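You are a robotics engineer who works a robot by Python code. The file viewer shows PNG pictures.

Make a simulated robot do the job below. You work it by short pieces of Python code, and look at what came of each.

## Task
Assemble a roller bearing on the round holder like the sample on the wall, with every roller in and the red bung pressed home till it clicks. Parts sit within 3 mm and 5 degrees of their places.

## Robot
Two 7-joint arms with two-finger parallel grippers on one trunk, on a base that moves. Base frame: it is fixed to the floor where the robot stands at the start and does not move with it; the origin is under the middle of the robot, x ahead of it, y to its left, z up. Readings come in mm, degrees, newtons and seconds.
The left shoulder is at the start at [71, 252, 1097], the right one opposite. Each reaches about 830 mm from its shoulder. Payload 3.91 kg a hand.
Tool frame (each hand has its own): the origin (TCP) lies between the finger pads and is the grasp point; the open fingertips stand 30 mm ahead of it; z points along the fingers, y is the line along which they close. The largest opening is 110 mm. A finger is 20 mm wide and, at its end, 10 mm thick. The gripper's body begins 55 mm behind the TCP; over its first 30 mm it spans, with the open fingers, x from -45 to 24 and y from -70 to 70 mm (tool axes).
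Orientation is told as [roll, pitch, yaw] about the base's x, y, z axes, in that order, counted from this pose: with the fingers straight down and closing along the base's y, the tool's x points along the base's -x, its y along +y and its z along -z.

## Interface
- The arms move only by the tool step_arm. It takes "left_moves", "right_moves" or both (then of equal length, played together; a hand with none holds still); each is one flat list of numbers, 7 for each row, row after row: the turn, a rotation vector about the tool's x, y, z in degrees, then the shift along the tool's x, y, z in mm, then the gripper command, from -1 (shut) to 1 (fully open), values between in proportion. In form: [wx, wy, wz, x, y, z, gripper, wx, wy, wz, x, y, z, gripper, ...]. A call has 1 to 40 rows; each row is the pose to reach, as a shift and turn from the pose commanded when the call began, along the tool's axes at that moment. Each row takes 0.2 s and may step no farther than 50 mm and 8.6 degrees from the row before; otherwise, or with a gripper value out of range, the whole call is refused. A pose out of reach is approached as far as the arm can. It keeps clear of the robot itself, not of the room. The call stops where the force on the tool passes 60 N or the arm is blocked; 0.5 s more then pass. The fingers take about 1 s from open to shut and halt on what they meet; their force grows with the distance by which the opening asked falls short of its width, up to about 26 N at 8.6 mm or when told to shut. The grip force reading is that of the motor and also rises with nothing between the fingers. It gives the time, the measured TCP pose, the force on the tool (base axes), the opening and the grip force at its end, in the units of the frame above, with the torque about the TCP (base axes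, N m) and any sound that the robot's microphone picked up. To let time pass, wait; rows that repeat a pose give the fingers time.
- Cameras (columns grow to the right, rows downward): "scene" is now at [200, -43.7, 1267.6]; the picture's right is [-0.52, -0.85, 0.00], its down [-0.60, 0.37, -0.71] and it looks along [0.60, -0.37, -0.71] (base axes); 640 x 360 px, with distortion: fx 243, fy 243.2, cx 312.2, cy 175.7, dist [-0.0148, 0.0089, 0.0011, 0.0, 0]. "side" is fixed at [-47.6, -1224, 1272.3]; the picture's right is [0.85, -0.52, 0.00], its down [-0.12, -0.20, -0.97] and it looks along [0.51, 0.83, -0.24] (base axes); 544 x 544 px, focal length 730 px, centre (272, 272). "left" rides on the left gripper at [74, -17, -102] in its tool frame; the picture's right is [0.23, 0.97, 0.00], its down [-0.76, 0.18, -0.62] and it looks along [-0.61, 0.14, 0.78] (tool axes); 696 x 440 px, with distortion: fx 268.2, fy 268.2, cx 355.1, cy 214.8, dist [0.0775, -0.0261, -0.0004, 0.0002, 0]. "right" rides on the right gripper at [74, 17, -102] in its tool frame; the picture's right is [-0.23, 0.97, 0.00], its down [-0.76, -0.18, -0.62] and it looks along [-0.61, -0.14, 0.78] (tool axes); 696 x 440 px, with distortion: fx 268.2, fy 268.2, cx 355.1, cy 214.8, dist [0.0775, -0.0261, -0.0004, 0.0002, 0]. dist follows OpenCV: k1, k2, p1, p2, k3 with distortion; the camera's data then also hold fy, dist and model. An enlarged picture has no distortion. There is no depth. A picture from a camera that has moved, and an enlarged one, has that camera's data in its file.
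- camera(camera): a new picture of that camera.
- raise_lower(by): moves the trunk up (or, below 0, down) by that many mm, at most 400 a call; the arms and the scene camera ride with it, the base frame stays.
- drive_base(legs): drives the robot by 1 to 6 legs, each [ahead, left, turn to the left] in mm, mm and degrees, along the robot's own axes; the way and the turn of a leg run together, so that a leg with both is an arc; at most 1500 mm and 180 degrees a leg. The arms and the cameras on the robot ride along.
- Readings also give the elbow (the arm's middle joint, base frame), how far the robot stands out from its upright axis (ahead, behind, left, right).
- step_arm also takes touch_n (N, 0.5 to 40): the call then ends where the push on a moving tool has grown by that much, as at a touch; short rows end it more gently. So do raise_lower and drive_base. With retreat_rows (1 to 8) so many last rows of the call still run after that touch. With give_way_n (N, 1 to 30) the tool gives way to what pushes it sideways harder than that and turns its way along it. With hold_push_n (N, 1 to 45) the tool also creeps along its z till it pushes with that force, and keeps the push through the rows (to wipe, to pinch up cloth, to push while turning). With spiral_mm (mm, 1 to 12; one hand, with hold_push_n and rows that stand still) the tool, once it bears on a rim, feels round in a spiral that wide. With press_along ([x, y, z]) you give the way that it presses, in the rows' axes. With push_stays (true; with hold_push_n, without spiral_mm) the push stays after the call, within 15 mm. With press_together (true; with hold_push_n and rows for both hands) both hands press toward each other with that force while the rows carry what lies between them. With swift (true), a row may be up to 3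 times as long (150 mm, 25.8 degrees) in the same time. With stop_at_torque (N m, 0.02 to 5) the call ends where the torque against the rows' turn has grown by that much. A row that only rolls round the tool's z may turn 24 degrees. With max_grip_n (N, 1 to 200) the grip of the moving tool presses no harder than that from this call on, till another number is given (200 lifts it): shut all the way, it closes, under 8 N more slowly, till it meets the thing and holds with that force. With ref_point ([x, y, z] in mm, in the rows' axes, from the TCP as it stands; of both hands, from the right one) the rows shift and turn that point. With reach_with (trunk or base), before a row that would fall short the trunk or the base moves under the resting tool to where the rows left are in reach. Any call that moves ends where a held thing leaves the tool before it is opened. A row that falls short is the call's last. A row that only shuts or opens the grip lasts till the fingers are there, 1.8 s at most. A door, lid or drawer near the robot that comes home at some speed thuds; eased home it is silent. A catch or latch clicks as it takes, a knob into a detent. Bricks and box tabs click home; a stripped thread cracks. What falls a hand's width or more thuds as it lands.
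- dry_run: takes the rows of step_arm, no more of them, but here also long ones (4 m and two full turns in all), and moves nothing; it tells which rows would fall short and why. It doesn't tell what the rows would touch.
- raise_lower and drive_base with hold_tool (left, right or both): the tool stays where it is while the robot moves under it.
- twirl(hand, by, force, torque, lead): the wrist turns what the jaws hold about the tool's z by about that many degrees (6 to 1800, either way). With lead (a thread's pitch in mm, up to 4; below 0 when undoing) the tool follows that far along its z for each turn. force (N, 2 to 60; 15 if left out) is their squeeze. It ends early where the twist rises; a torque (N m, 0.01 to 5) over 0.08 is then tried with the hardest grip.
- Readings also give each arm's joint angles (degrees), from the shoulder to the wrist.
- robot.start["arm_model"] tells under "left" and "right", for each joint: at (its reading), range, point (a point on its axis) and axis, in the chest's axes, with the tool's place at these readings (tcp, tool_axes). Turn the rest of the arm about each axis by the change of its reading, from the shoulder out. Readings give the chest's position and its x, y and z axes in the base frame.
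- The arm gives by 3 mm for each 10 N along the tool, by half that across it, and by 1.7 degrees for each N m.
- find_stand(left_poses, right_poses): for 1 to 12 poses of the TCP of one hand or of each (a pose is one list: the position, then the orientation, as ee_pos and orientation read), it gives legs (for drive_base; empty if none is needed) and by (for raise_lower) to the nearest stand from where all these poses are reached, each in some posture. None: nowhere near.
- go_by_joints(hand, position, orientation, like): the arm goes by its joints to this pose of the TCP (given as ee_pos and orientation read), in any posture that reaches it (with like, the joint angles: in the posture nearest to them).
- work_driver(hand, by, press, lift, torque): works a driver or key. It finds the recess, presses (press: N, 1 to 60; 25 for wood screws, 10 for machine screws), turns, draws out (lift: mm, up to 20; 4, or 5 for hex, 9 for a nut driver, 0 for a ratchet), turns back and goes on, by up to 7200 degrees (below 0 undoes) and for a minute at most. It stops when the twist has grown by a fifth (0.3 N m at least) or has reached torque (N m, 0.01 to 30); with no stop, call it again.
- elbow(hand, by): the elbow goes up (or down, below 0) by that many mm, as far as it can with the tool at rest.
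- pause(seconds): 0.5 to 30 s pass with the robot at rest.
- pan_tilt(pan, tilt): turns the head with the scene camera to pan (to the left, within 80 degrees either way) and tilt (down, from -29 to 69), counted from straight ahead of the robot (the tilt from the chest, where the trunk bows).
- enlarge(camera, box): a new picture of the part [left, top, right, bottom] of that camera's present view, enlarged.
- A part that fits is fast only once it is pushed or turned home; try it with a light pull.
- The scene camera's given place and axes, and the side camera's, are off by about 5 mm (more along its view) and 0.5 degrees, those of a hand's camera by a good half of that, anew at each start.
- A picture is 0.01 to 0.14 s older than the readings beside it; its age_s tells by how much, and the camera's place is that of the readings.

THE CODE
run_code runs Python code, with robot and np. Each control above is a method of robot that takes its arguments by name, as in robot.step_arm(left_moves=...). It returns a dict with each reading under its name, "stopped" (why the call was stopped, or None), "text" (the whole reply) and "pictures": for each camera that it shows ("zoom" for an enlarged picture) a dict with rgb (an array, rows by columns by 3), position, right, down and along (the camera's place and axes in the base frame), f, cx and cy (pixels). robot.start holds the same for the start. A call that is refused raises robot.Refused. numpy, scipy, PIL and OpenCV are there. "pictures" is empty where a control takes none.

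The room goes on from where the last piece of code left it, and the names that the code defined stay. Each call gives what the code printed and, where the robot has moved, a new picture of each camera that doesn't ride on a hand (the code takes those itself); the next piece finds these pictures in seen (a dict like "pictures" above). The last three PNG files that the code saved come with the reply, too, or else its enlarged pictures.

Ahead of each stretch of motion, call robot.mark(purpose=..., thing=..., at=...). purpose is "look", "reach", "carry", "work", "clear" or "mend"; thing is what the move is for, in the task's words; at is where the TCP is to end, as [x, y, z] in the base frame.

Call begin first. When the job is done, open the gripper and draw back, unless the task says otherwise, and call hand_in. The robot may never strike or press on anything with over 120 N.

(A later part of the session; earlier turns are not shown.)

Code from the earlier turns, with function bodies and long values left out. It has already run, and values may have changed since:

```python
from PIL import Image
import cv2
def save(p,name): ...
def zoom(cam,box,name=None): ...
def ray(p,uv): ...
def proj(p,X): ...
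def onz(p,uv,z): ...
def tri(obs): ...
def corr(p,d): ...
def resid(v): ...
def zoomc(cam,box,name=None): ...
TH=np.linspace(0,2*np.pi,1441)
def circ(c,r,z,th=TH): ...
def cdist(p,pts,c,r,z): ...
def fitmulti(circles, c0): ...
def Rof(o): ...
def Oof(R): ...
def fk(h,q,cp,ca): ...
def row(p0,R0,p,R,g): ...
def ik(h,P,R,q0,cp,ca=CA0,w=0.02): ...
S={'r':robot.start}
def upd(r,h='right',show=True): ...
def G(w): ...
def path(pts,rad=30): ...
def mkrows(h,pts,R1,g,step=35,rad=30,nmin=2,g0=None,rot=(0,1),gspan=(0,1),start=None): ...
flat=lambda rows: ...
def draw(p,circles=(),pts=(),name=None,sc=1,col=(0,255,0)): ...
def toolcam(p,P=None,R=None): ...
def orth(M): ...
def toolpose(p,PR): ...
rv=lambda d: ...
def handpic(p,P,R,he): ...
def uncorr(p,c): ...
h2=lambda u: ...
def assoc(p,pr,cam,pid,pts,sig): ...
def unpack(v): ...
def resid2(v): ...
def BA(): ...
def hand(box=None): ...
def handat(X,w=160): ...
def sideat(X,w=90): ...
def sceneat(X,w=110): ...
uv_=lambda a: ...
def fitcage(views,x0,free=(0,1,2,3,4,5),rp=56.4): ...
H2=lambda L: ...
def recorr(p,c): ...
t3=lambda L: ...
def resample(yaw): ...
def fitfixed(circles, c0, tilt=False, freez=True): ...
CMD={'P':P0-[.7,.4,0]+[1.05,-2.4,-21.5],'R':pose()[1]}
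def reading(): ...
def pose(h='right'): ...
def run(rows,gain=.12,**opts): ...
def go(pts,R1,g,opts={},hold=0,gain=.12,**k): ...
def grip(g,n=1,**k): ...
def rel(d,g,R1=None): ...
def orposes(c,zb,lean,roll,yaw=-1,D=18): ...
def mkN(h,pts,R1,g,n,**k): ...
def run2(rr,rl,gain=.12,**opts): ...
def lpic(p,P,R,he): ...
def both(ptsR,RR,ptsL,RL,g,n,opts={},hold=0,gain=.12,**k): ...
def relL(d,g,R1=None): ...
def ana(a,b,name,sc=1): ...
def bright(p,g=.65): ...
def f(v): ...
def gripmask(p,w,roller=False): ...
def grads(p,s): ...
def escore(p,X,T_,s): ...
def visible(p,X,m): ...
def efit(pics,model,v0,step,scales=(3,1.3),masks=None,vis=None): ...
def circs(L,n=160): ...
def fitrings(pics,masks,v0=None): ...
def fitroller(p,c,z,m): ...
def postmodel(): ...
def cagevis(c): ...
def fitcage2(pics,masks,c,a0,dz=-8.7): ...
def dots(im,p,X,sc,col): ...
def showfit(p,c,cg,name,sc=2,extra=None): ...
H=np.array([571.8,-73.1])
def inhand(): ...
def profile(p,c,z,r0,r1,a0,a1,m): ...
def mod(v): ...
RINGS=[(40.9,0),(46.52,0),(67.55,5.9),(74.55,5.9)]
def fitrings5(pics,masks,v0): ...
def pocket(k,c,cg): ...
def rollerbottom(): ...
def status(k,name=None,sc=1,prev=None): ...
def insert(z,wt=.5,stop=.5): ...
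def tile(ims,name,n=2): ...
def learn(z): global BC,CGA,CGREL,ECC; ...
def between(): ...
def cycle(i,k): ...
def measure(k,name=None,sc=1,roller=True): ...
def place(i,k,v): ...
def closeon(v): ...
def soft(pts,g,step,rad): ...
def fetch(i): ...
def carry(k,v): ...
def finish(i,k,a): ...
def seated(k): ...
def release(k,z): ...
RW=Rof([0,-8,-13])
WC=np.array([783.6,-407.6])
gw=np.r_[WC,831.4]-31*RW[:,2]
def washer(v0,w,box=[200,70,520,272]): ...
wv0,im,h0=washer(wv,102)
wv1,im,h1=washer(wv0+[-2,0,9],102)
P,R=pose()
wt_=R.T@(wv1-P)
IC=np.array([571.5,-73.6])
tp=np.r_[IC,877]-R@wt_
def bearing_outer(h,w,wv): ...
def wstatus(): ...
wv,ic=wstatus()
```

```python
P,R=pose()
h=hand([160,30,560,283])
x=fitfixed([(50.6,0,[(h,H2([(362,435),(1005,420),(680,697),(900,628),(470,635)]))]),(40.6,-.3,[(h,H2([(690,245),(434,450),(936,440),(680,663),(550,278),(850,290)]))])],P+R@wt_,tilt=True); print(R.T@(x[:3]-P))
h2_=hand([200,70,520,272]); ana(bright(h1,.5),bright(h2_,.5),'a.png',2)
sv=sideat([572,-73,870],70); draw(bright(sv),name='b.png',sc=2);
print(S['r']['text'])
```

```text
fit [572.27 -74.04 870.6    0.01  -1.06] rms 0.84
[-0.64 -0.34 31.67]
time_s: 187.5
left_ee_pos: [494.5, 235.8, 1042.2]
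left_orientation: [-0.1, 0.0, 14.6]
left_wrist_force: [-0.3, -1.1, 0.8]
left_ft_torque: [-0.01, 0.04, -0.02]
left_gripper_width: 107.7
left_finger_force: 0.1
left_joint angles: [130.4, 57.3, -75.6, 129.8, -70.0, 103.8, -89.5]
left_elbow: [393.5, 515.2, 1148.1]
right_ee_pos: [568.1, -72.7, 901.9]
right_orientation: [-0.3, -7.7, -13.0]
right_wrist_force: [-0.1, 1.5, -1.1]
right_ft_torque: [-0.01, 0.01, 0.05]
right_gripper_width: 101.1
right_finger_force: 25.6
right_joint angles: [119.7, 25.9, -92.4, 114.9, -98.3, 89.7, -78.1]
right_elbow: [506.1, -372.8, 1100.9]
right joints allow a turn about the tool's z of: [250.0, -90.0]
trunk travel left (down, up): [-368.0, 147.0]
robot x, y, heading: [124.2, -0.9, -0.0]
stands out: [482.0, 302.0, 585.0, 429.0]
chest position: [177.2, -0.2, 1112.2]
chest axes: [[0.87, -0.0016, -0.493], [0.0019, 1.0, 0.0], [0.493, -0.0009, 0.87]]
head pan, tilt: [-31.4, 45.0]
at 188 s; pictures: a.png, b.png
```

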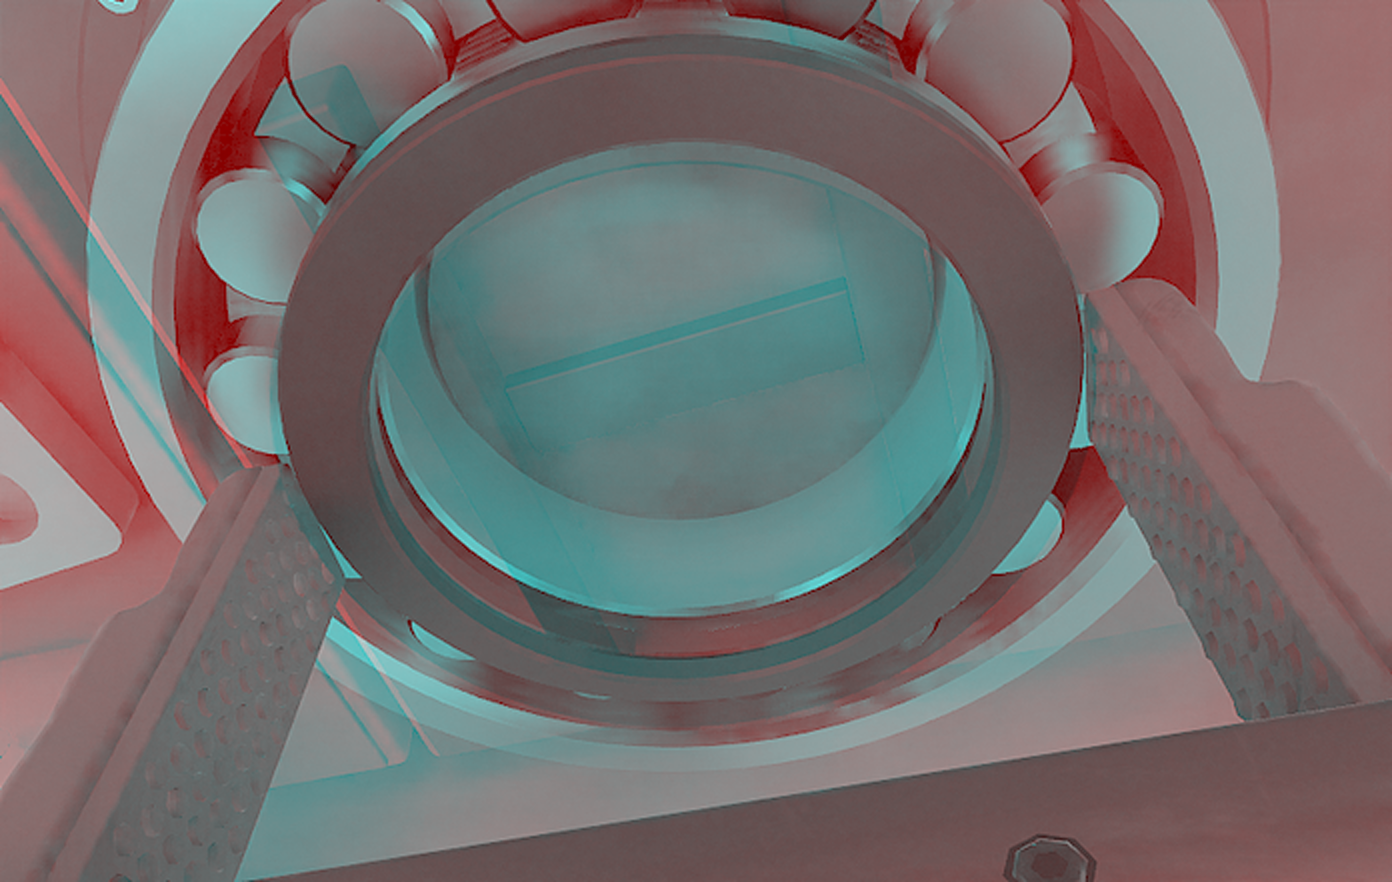

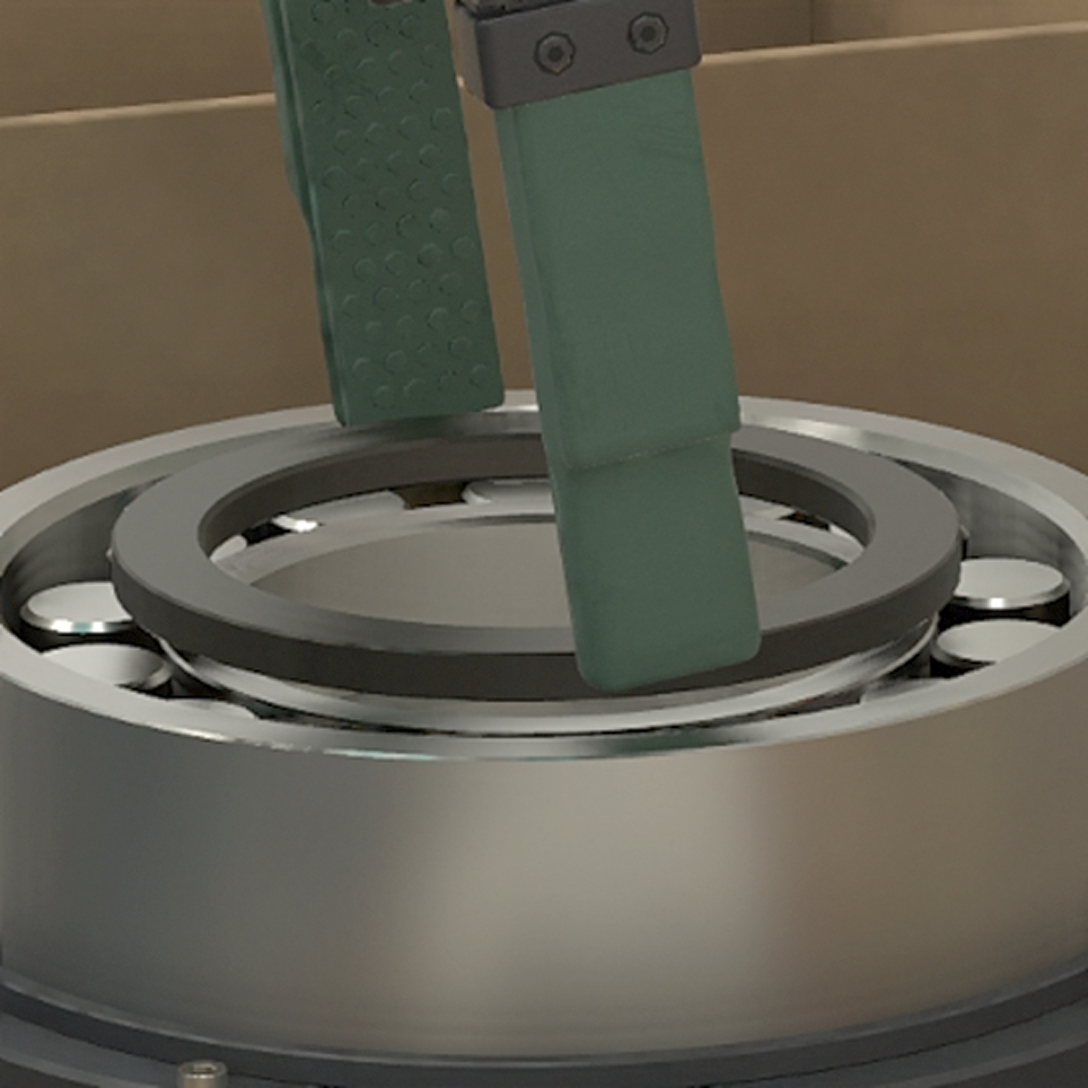

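```python
wt_=R.T@(x[:3]-P)
run([rel([0,0,-1],-1),rel([0,0,-2.5],-1),rel([0,0,-3.6],-1),rel([0,0,-4.1],-1)],gain=0,touch_n=4)
h=hand([160,30,560,283]); P,R=pose(); ic,X=bearing_outer(h,102,P+R@wt_); print('need',ic[:2]-(P+R@wt_)[:2],(P+R@wt_)[2]-5.5-ic[2])
im=draw(bright(h,.5),[(ic,50.6,ic[2]+5.6),(ic,40.6,ic[2]+5.3)],sc=2,name='a.png')
sv=sideat([572,-73,870],70); draw(bright(sv),name='b.png',sc=1);
```

```text
t 188.6 pos [568.6, -71.7, 898.6] ori [-0.2, -7.7, -13.0] F [-0.3, -0.2, 0.4] T [0.03, -0.04, -0.03] w 101.1 gf 26.2 q [119.  26. -93. 115. -99.  89. -78.] STOP: None
   tcp-cmd [1.17 0.87 0.83] cam-cmd [ 1.57  1.   -0.88] rot [-0.15  0.28  0.07] None
outer ring (array([571.43, -73.02, 861.07]), np.float64(4.0325025183139385), np.int64(407))
need [-0.99  0.42] -0.07314543560255515
at 189 s; pictures: scene, side, a.png, b.png
```

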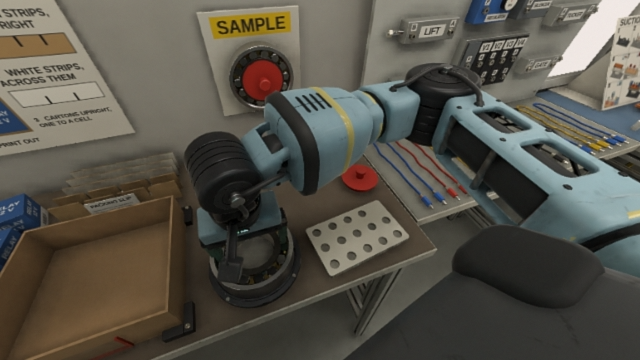

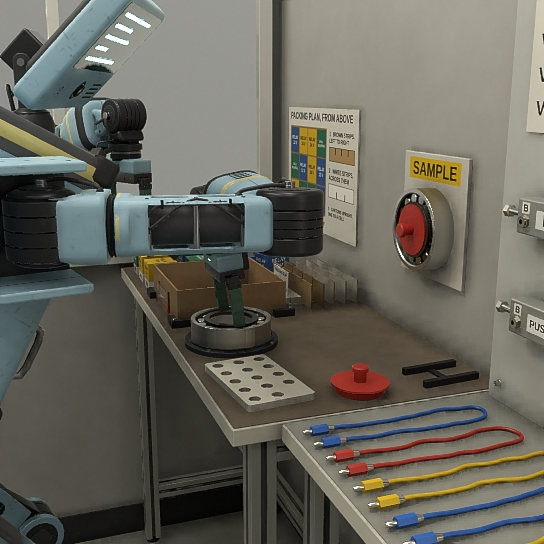

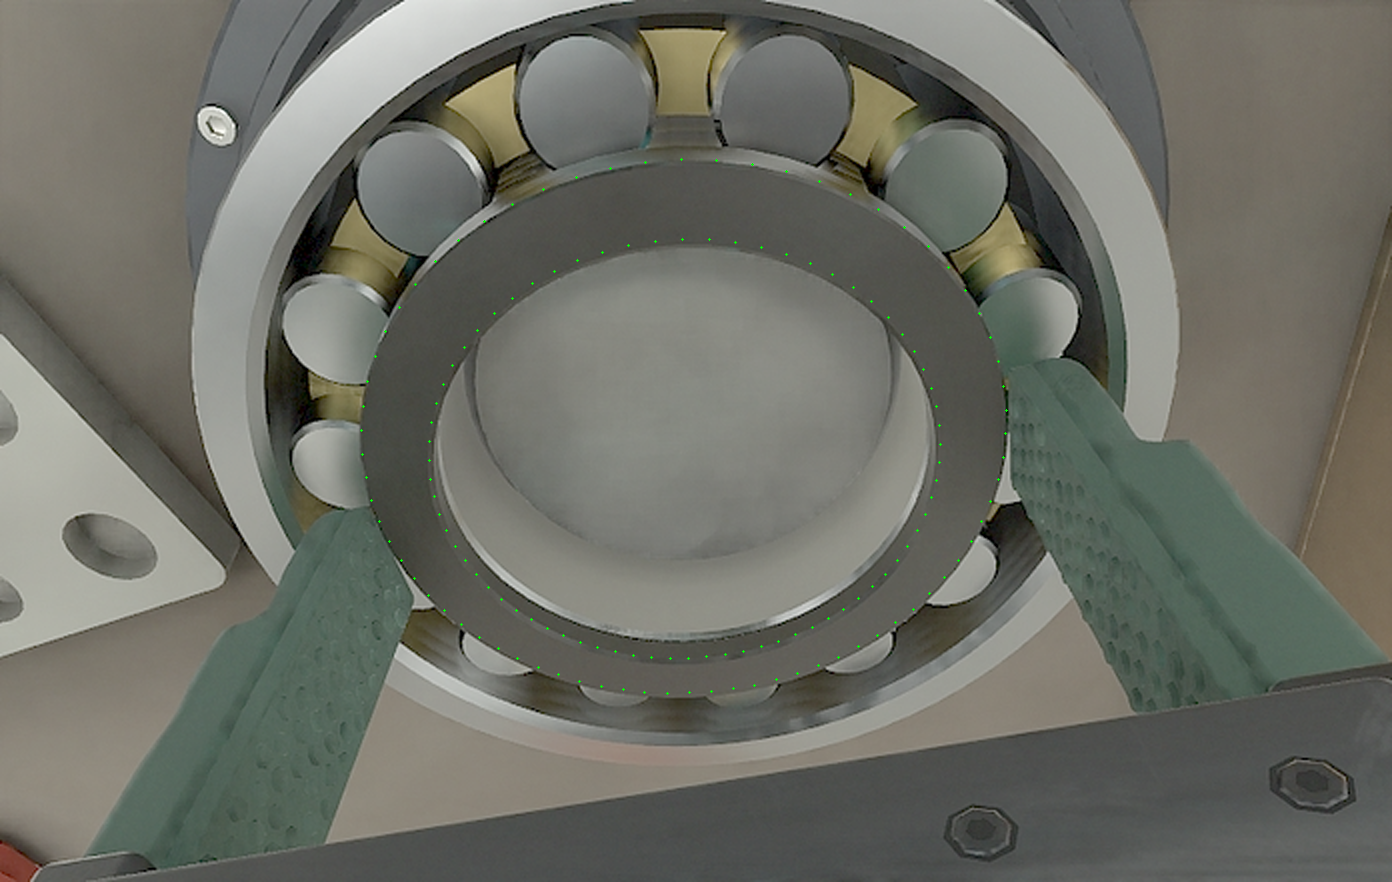

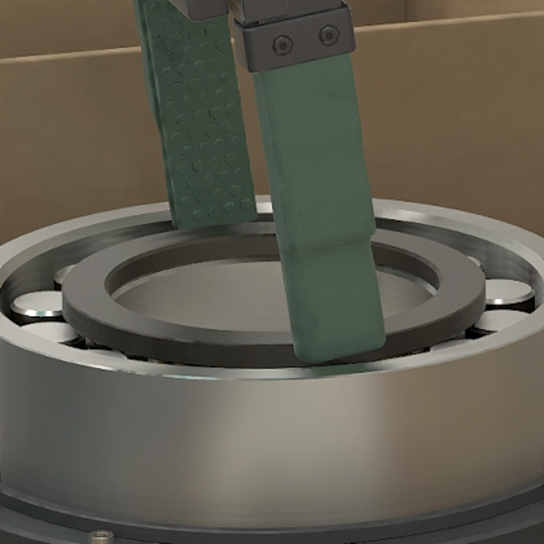

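```python
run([rel([-.7,.2,0],-1),rel([-.7,.2,0],-1),rel([-.7,.2,0],G(107))],gain=0)
BG=np.array([631.5,-385.]); gb=np.r_[BG,868.5]
robot.mark(purpose='reach',thing='red bung',at=gb.tolist())
CMD['R']=rv([-.08,.25,.04])@CMD['R']
P,R=pose(); RBG=Rof([0,0,-13])
go([[P[0],P[1],935],np.r_[BG,930],np.r_[BG,903]],RBG,G(44),g0=G(107),gspan=(.15,.7),rot=(.12,.8),step=38,rad=[18,18],gain=0)
h=hand([240,50,490,208]); m=[gripmask(h,44)]
XBG,TBG=circs([(46,0)],240); XK,TK=circs([(11,24.4),(13,22.4)],60)
def bung(h,m,v0):
    o=max((efit([h],lambda v:(np.r_[XBG,XK]+v,np.r_[TBG,TK]),v0+d,[1,1,1],masks=m,scales=(5,2.5,1.2)) for d in np.array([[0,0,0],[2,0,0],[-2,0,0],[0,2,0],[0,-2,0]])),key=lambda r:r[1]); print('bung',o); return o[0]
bv=bung(h,m,np.r_[BG,836.5]); im=draw(h,sc=2); dots(im,h,np.r_[XBG,XK][::2]+bv,2,(0,255,0)); Image.fromarray(im).save('a.png')
cs=sceneat([H[0],H[1],864],150); X,T_=circs(RINGS[2:],300); ms_=[gripmask(cs,0)]
oc=efit([cs],lambda v:(X+v,T_),[570.8,-72.6,863.6],[1,1,1],masks=ms_,scales=(4,2,1.2)); print(oc)
XW,TW=circs([(50.6,5.6),(40.6,5.4)],200); ow=efit([cs],lambda v:(XW+[v[0],v[1],oc[0][2]],TW),oc[0][:2]-[.15,.6],[.7,.7],masks=ms_,scales=(3,1.5)); print('washer rel inner',ow[0]-oc[0][:2]+[.15,.6],ow[1])
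im=draw(bright(cs),sc=2); dots(im,cs,XW[::3]+np.r_[ow[0],oc[0][2]],2,(0,255,0)); Image.fromarray(im).save('b.png')
draw(bright(sideat([631,-385,845],70)),name='c.png',sc=1);
```

```text
t 189.4 pos [567.0, -71.3, 897.7] ori [-0.3, -7.7, -13.0] F [-1.0, -0.3, -0.1] T [-0.02, -0.01, 0.02] w 107.2 gf 0.1 q [119.  26. -93. 115. -99.  89. -78.] STOP: None
   tcp-cmd [ 0.27  1.07 -0.07] cam-cmd [0.21 0.33 1.49] rot [-0.16  0.31  0.04] [-0.01, 0.21, -0.59]
t 192.7 pos [631.7, -383.4, 901.4] ori [0.1, 0.1, -13.2] F [-0.2, 1.0, 0.5] T [-0.01, 0.01, -0.02] w 44.6 gf 0.0 q [ 118.   64.  -90.  100.  -91.   88. -131.] STOP: None
   tcp-cmd [ 0.2  1.6 -1.6] cam-cmd [-0.71  1.42  0.09] rot [ 0.13 -0.06 -0.17] None
bung (array([ 632.59, -385.89,  835.2 ]), np.float64(2.037444038934244), np.int64(311))
(array([575.87, -73.4 , 851.63]), np.float64(3.1896251237724824), np.int64(574))
washer rel inner [-0.92  0.16] 2.4150700717020857
at 193 s; pictures: scene, side, a.png, b.png, c.png
```

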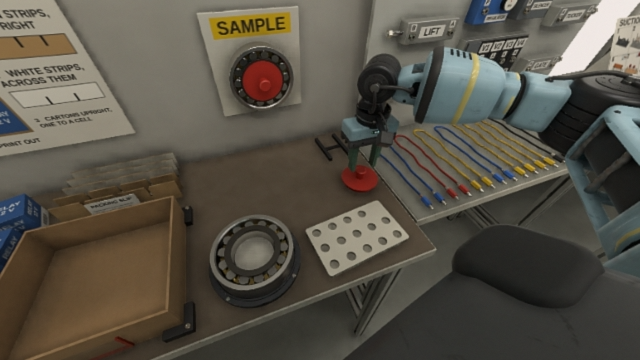

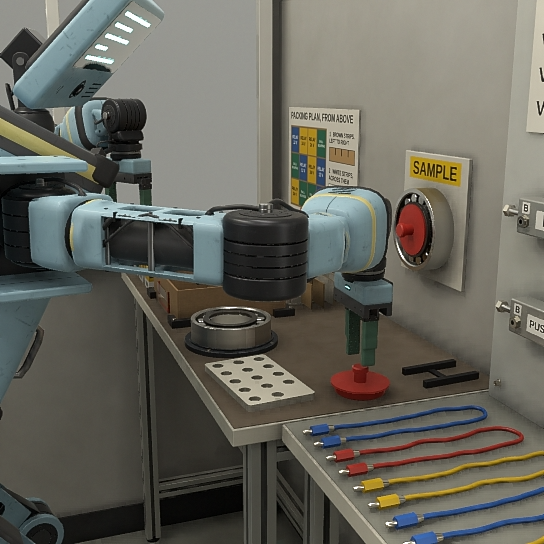

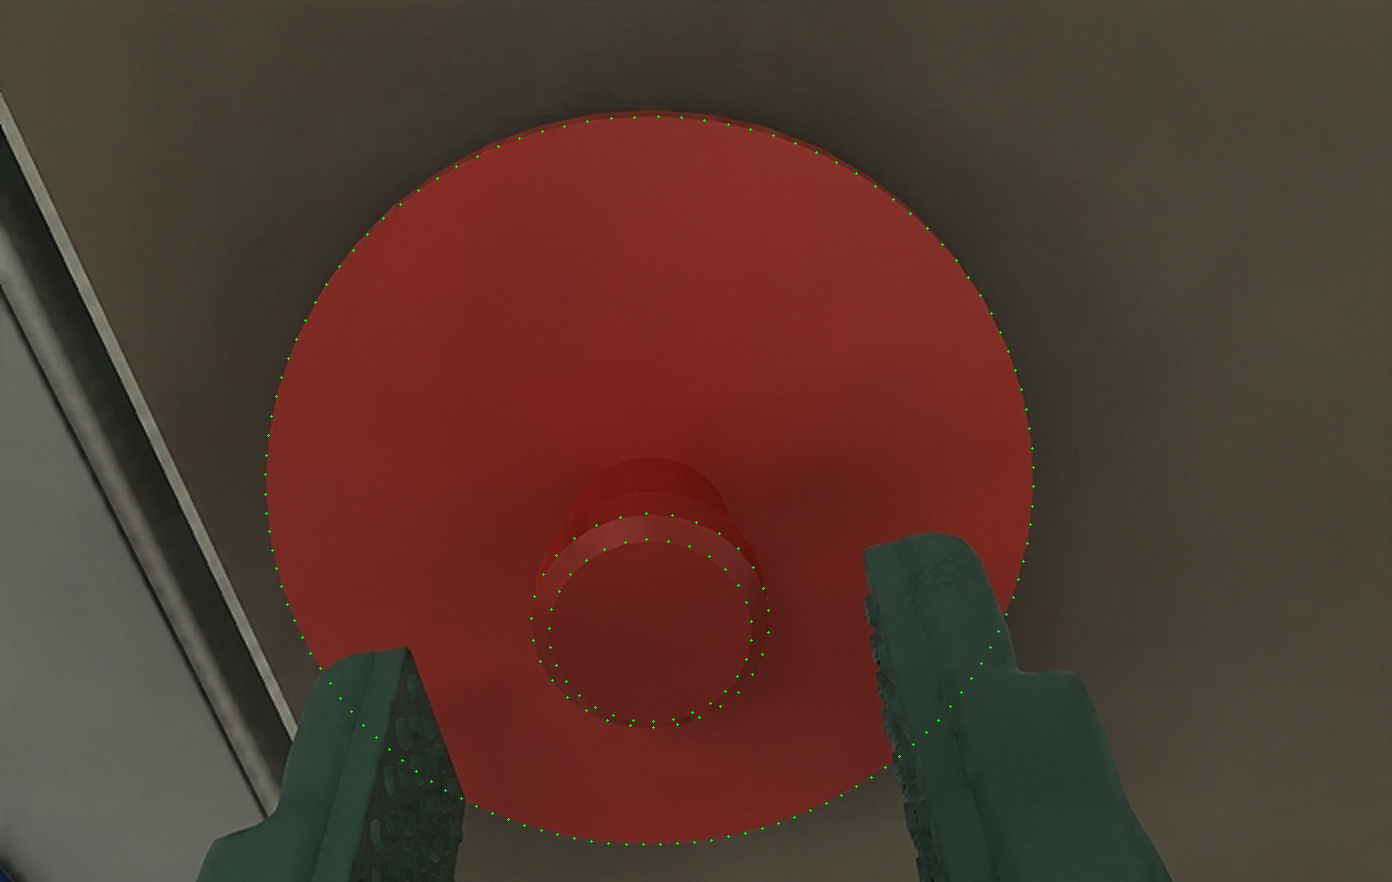

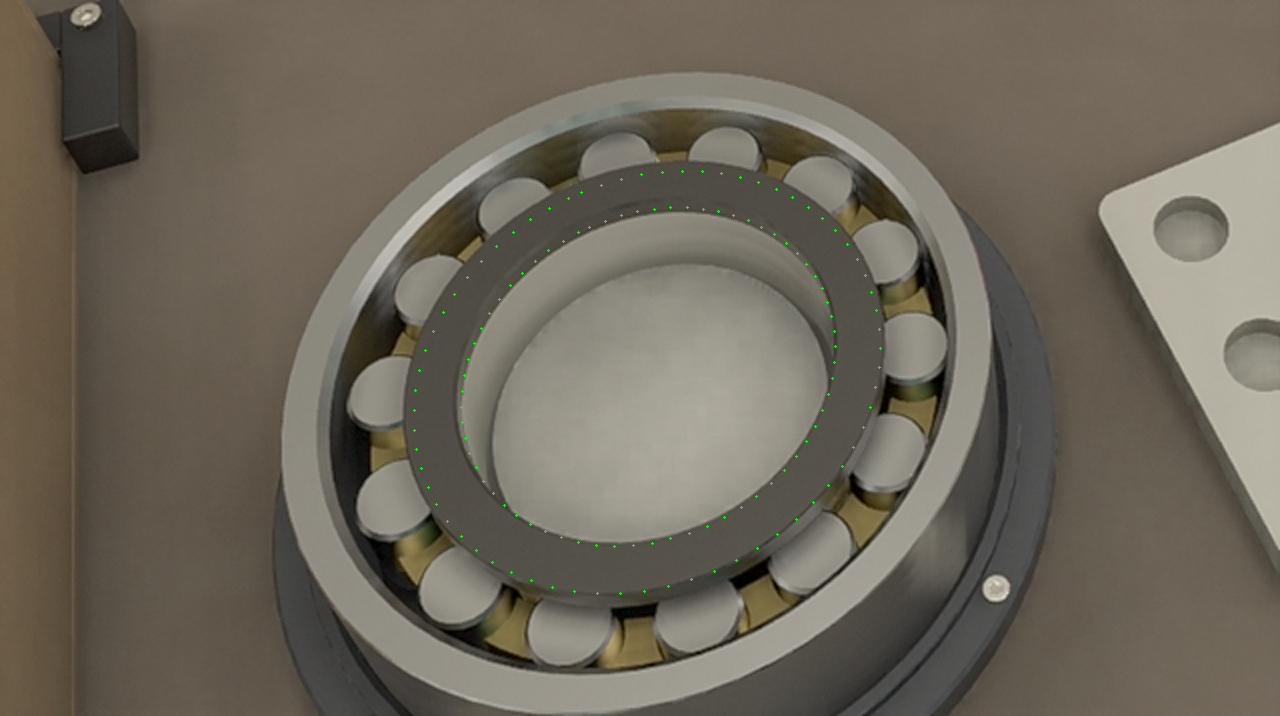

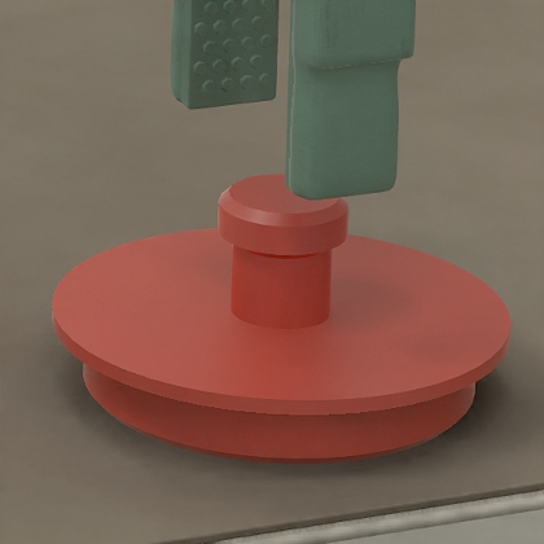

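```python
oc=efit([cs],lambda v:(X+[v[0],v[1],863.7],T_),[570.8,-72.6],[.7,.7],masks=ms_,scales=(3,1.5)); print(oc)
xw=fitfixed([(50.6,0,[(cs,H2([(680,161),(404,420),(885,335),(610,595),(500,235),(820,212),(480,560),(800,520)]))])],np.r_[oc[0],863.7+5.6],freez=False); print('washer rel inner',xw[:2]-oc[0]+[.15,.6])
gb=np.array([632.2,-385.5,868.6])
go([gb],None,G(40),step=14,gain=0,opts=dict(touch_n=4))
grip(-1,1)
h=hand([220,60,500,237]); bv=bung(h,[gripmask(h,26)],bv); P,R=pose(); bt=R.T@(bv-P); print('bung in tool',bt); hb0=h
IC=np.array([571.7,-73.4]); tp=np.r_[IC,866.5+13.5+3.2+5]-R@bt; print(tp)
if 22<S['r']['right_gripper_width']<28 and np.abs(bt[:2]).max()<3:
    robot.mark(purpose='carry',thing='red bung',at=(tp-[0,0,18]).tolist())
    go([[P[0],P[1],933],[tp[0],tp[1],933],tp],None,-1,step=30,rad=[30,12],gain=0,hold=1)
    h=hand([220,60,500,237]); ana(dict(rgb=hb0['rgb'][...,[1,0,2]]),dict(rgb=h['rgb'][...,[1,0,2]]),'c.png',1)
    h=hand([160,10,560,263]); P,R=pose(); bv=bung(h,[gripmask(h,26)],P+R@bt); print(R.T@(bv-P)); ic,X=bearing_outer(h,26,bv-[0,0,3]); print('need',ic[:2]-bv[:2],'disc top over washer',bv[2]-ic[2]-5.6)
    im=draw(bright(h),sc=2); dots(im,h,np.r_[XBG,XK][::2]+bv,2,(0,255,0)); dots(im,h,X[::3],2,(255,0,255)); Image.fromarray(im).save('a.png')
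    draw(bright(sideat([572,-73,872],90)),name='b.png',sc=2)
```

```text
(array([570.73, -72.69]), np.float64(4.121114579070056), np.int64(574))
fit [568.39 -73.   869.3    0.     0.  ] rms 0.94
washer rel inner [-2.19  0.29]
t 194.6 pos [631.5, -385.2, 869.0] ori [0.1, 0.0, -13.2] F [0.0, -0.4, 0.5] T [0.02, 0.03, -0.04] w 40.5 gf 0.0 q [ 114.   64.  -91.  100.  -93.   84. -131.] STOP: None
   tcp-cmd [-0.7  0.3  0.4] cam-cmd [-0.55  0.05  0.49] rot [ 0.16 -0.16 -0.19] None
t 195.1 pos [631.5, -385.2, 868.9] ori [0.1, 0.0, -13.2] F [-0.2, 0.6, -0.7] T [0.01, -0.03, -0.01] w 24.5 gf 25.6 q [ 114.   64.  -91.  100.  -93.   84. -131.] STOP: None
   tcp-cmd [-0.7  0.3  0.3] cam-cmd [-0.55  0.05  0.39] rot [ 0.17 -0.16 -0.19] [0.26, 0.19, -0.11]
bung (array([ 632.27, -385.76,  835.81]), np.float64(2.130673890836379), np.int64(269))
bung in tool [-0.13 -0.24 32.79]
[571.63 -73.14 920.99]
t 199.5 pos [573.9, -71.6, 920.7] ori [0.1, 0.1, -13.2] F [-0.1, 0.9, -1.5] T [-0.02, -0.02, 0.0] w 24.5 gf 26.1 q [121.  26. -90. 110. -89.  90. -84.] STOP: None
   tcp-cmd [ 2.27  1.54 -0.29] cam-cmd [1.43 1.54 0.66] rot [ 0.14 -0.11 -0.2 ] None
bung (array([571.65, -73.35, 888.13]), np.float64(3.111674279572013), np.int64(267))
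[-0.07 -0.2  32.86]
outer ring (array([570.55, -73.96, 861.22]), np.float64(5.398240883311301), np.int64(428))
need [-1.25 -1.22] disc top over washer 21.30730654331628
at 200 s; pictures: scene, side, c.png, a.png, b.png
```

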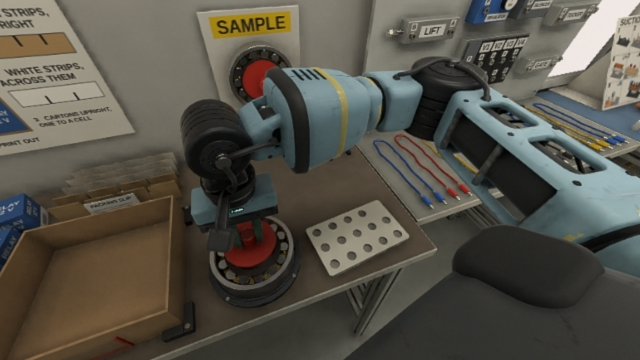

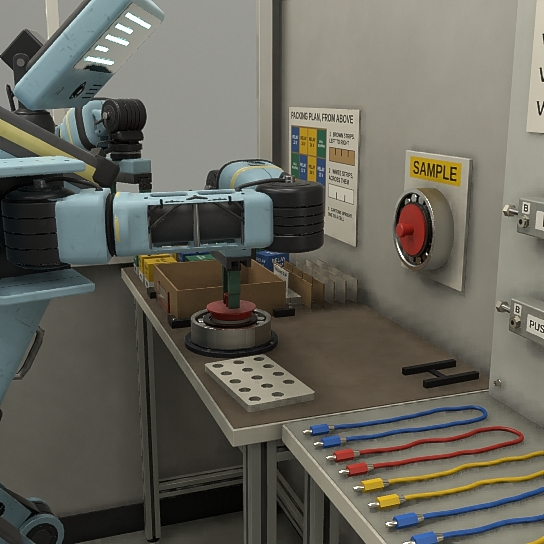

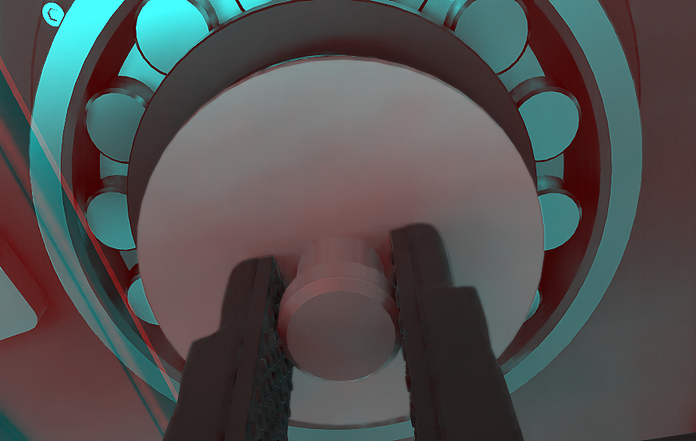

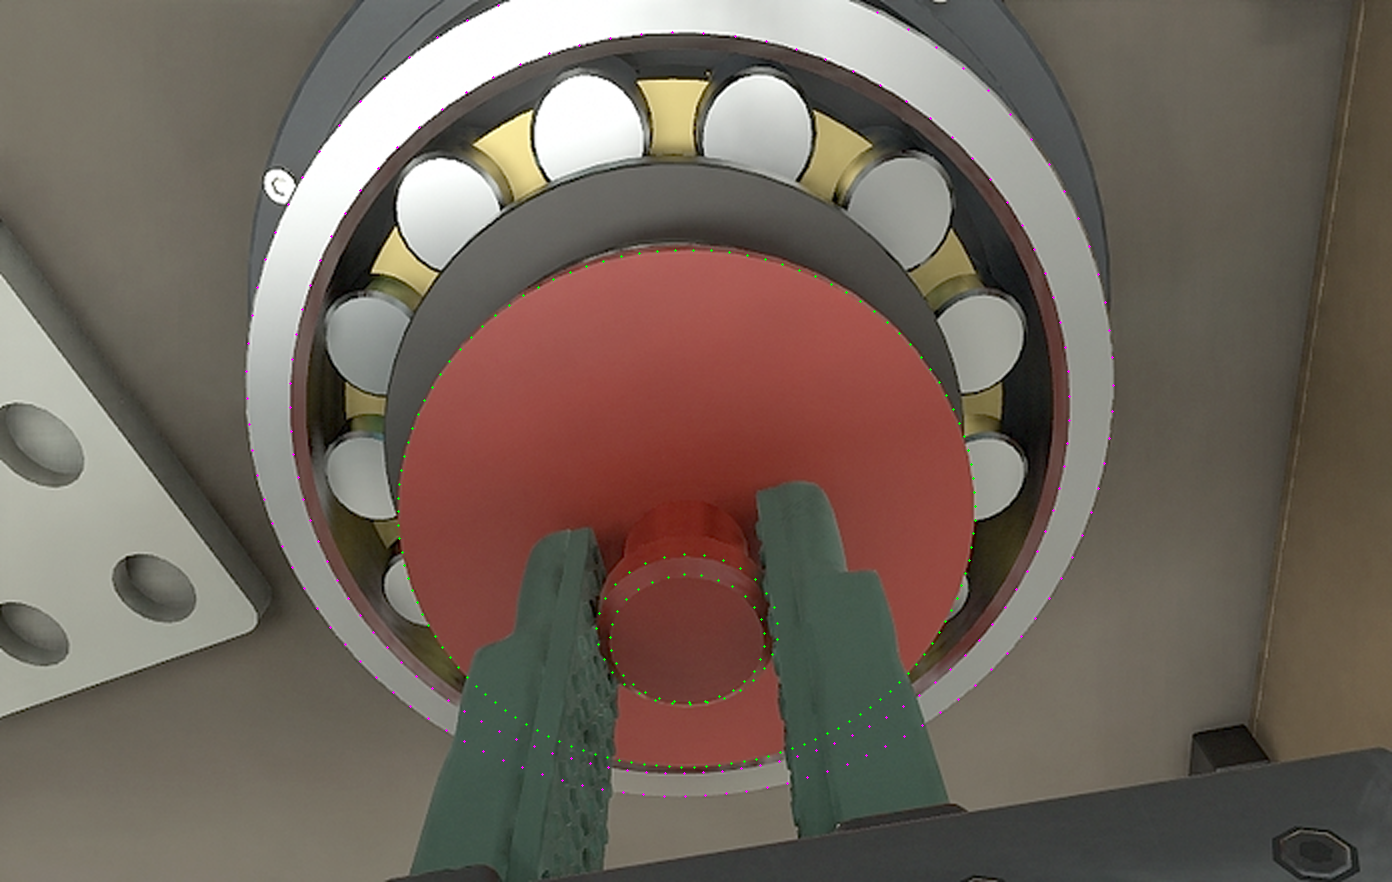

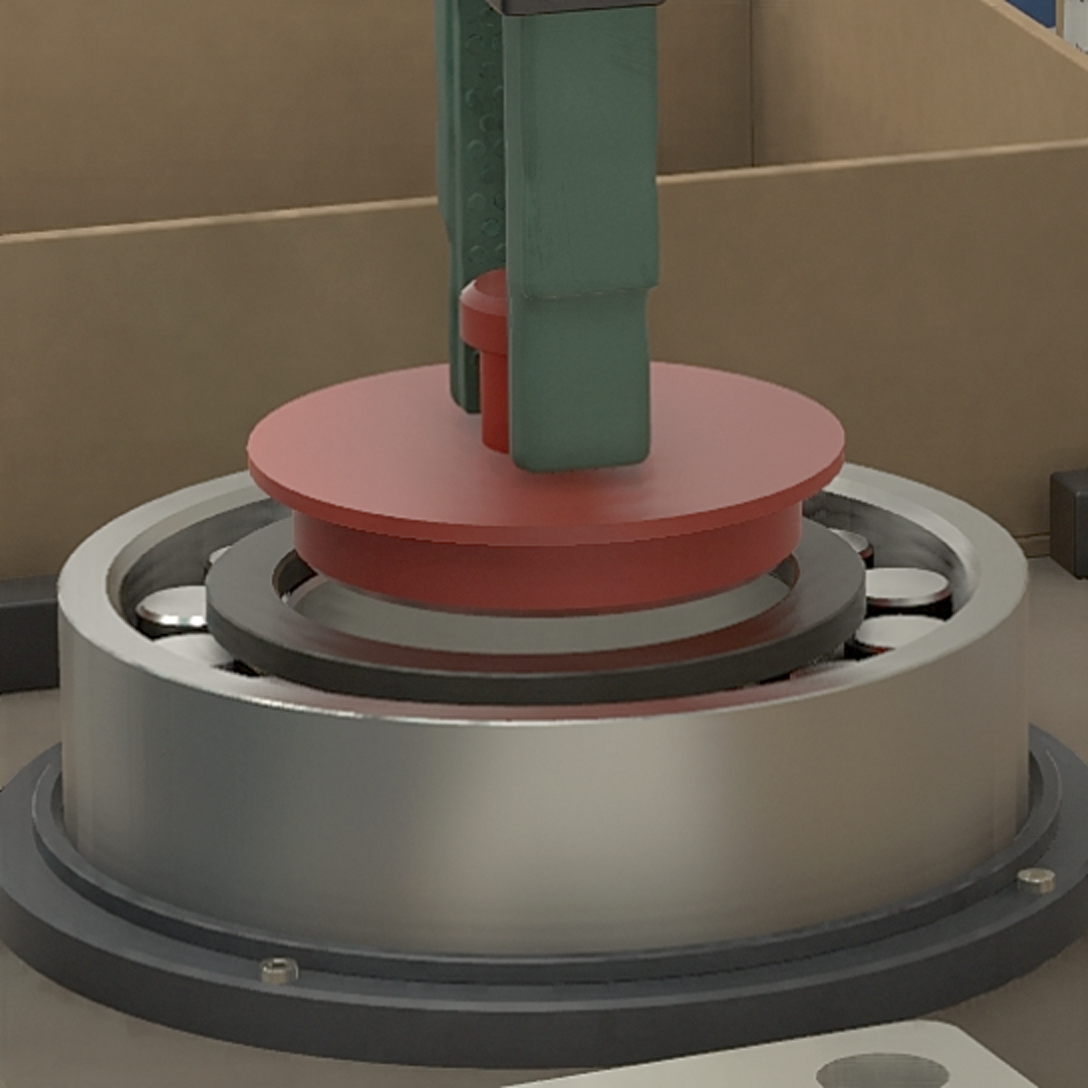

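```python
n0=np.array([-.75,-.7]); P0b=CMD['P'].copy()
pts=[(-.4,-1),(-.7,-3),(-.7,-6),(-.6,-8.5),(0,-10),(.6,-11),(.5,-12.5),(.2,-14.5),(0,-16.5),(0,-18)]
robot.mark(purpose='work',thing='red bung',at=(P0b+np.r_[n0,-19]).tolist())
r=run([rel([n0[0]+dx,n0[1],dz],-1) for dx,dz in pts],gain=0,touch_n=9)
def bstatus(sc=1):
    h=hand([160,10,560,263]); P,R=pose(); bv=bung(h,[gripmask(h,26)],P+R@bt); ic,X=bearing_outer(h,26,bv-[0,0,3]); print('in tool',R.T@(bv-P),'bung-inner',bv[:2]-ic[:2],'disc top over outer ring top',bv[2]-ic[2]-5.9)
    im=draw(bright(h),sc=sc); dots(im,h,np.r_[XBG,XK][::2]+bv,sc,(0,255,0)); dots(im,h,X[::3],sc,(255,0,255)); Image.fromarray(im).save('a.png')
    draw(bright(sideat([572,-73,872],90)),name='b.png',sc=2)
bstatus(); print([l for l in r['text'].split('\n') if not l.startswith(('left','right_','chest','trunk','robot','stands','head'))])
```

```text
t 201.7 pos [572.1, -73.1, 905.1] ori [0.2, 0.0, -13.2] F [0.9, 0.9, 1.6] T [-0.03, -0.02, 0.0] w 24.5 gf 25.5 q [119.  27. -91. 110. -91.  89. -84.] STOP: None
   tcp-cmd [1.22 0.74 2.11] cam-cmd [0.81 0.03 1.71] rot [ 0.18 -0.18 -0.19] None
bung (array([571.  , -74.16, 870.1 ]), np.float64(3.114920177460587), np.int64(270))
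outer ring (array([571.26, -72.98, 859.88]), np.float64(4.810481983871274), np.int64(425))
in tool [-0.19 -0.28 32.89] bung-inner [-0.11 -0.58] disc top over outer ring top 4.317048848365038
['time_s: 201.7', "right joints allow a turn about the tool's z of: [250.0, -80.0]"]
at 202 s; pictures: scene, side, a.png, b.png
```

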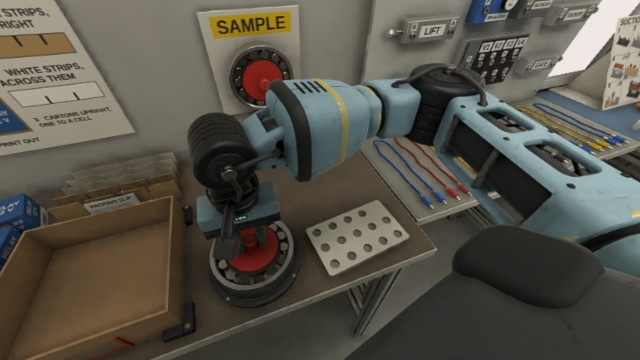

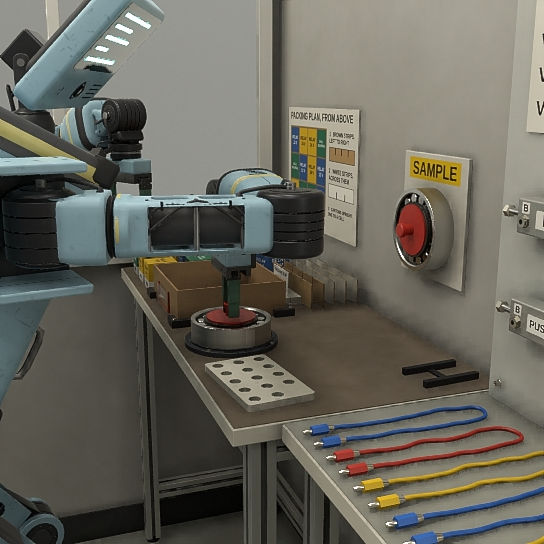

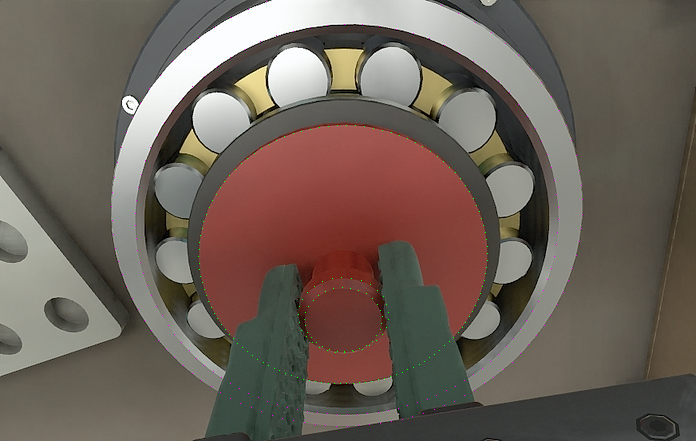

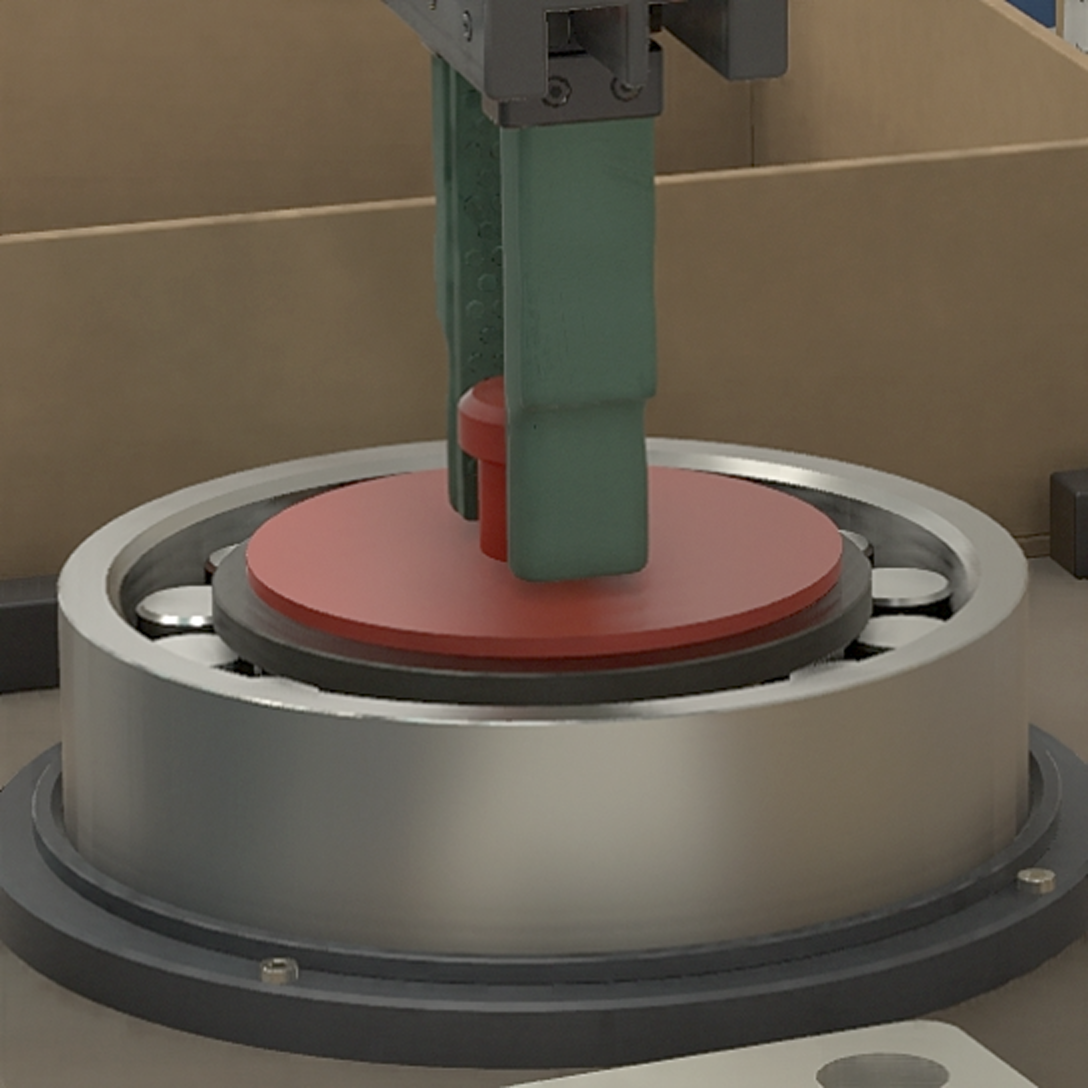

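```python
Pc=CMD['P'].copy()
r=run([rel([0,.2,dz],-1) for dz in(-1.2,-2.6,-4,-5.4,-6.6,-7.5,-7.5)],gain=0)
print([l for l in r['text'].split('\n') if not l.startswith(('left','right_','chest','trunk','robot','stands','head'))])
bstatus()
```

```text
t 203.2 pos [571.5, -73.4, 903.5] ori [0.2, -0.2, -13.1] F [0.6, -1.0, 15.6] T [-0.1, 0.07, -0.03] w 24.5 gf 26.2 q [119.  27. -91. 110. -91.  89. -84.] STOP: None
    heard: snap
   tcp-cmd [0.62 0.24 8.01] cam-cmd [ 1.88 -0.21  8.31] rot [ 0.13 -0.31 -0.15] None
['time_s: 203.2', "right joints allow a turn about the tool's z of: [250.0, -80.0]", 'heard: snap']
bung (array([570.91, -74.  , 863.  ]), np.float64(3.0964864117291064), np.int64(268))
outer ring (array([570.69, -73.31, 853.51]), np.float64(4.828089944021411), np.int64(419))
in tool [-0.11 -0.34 32.49] bung-inner [ 0.37 -0.09] disc top over outer ring top 3.5918295236134323
at 203 s; pictures: scene, side, a.png, b.png
```

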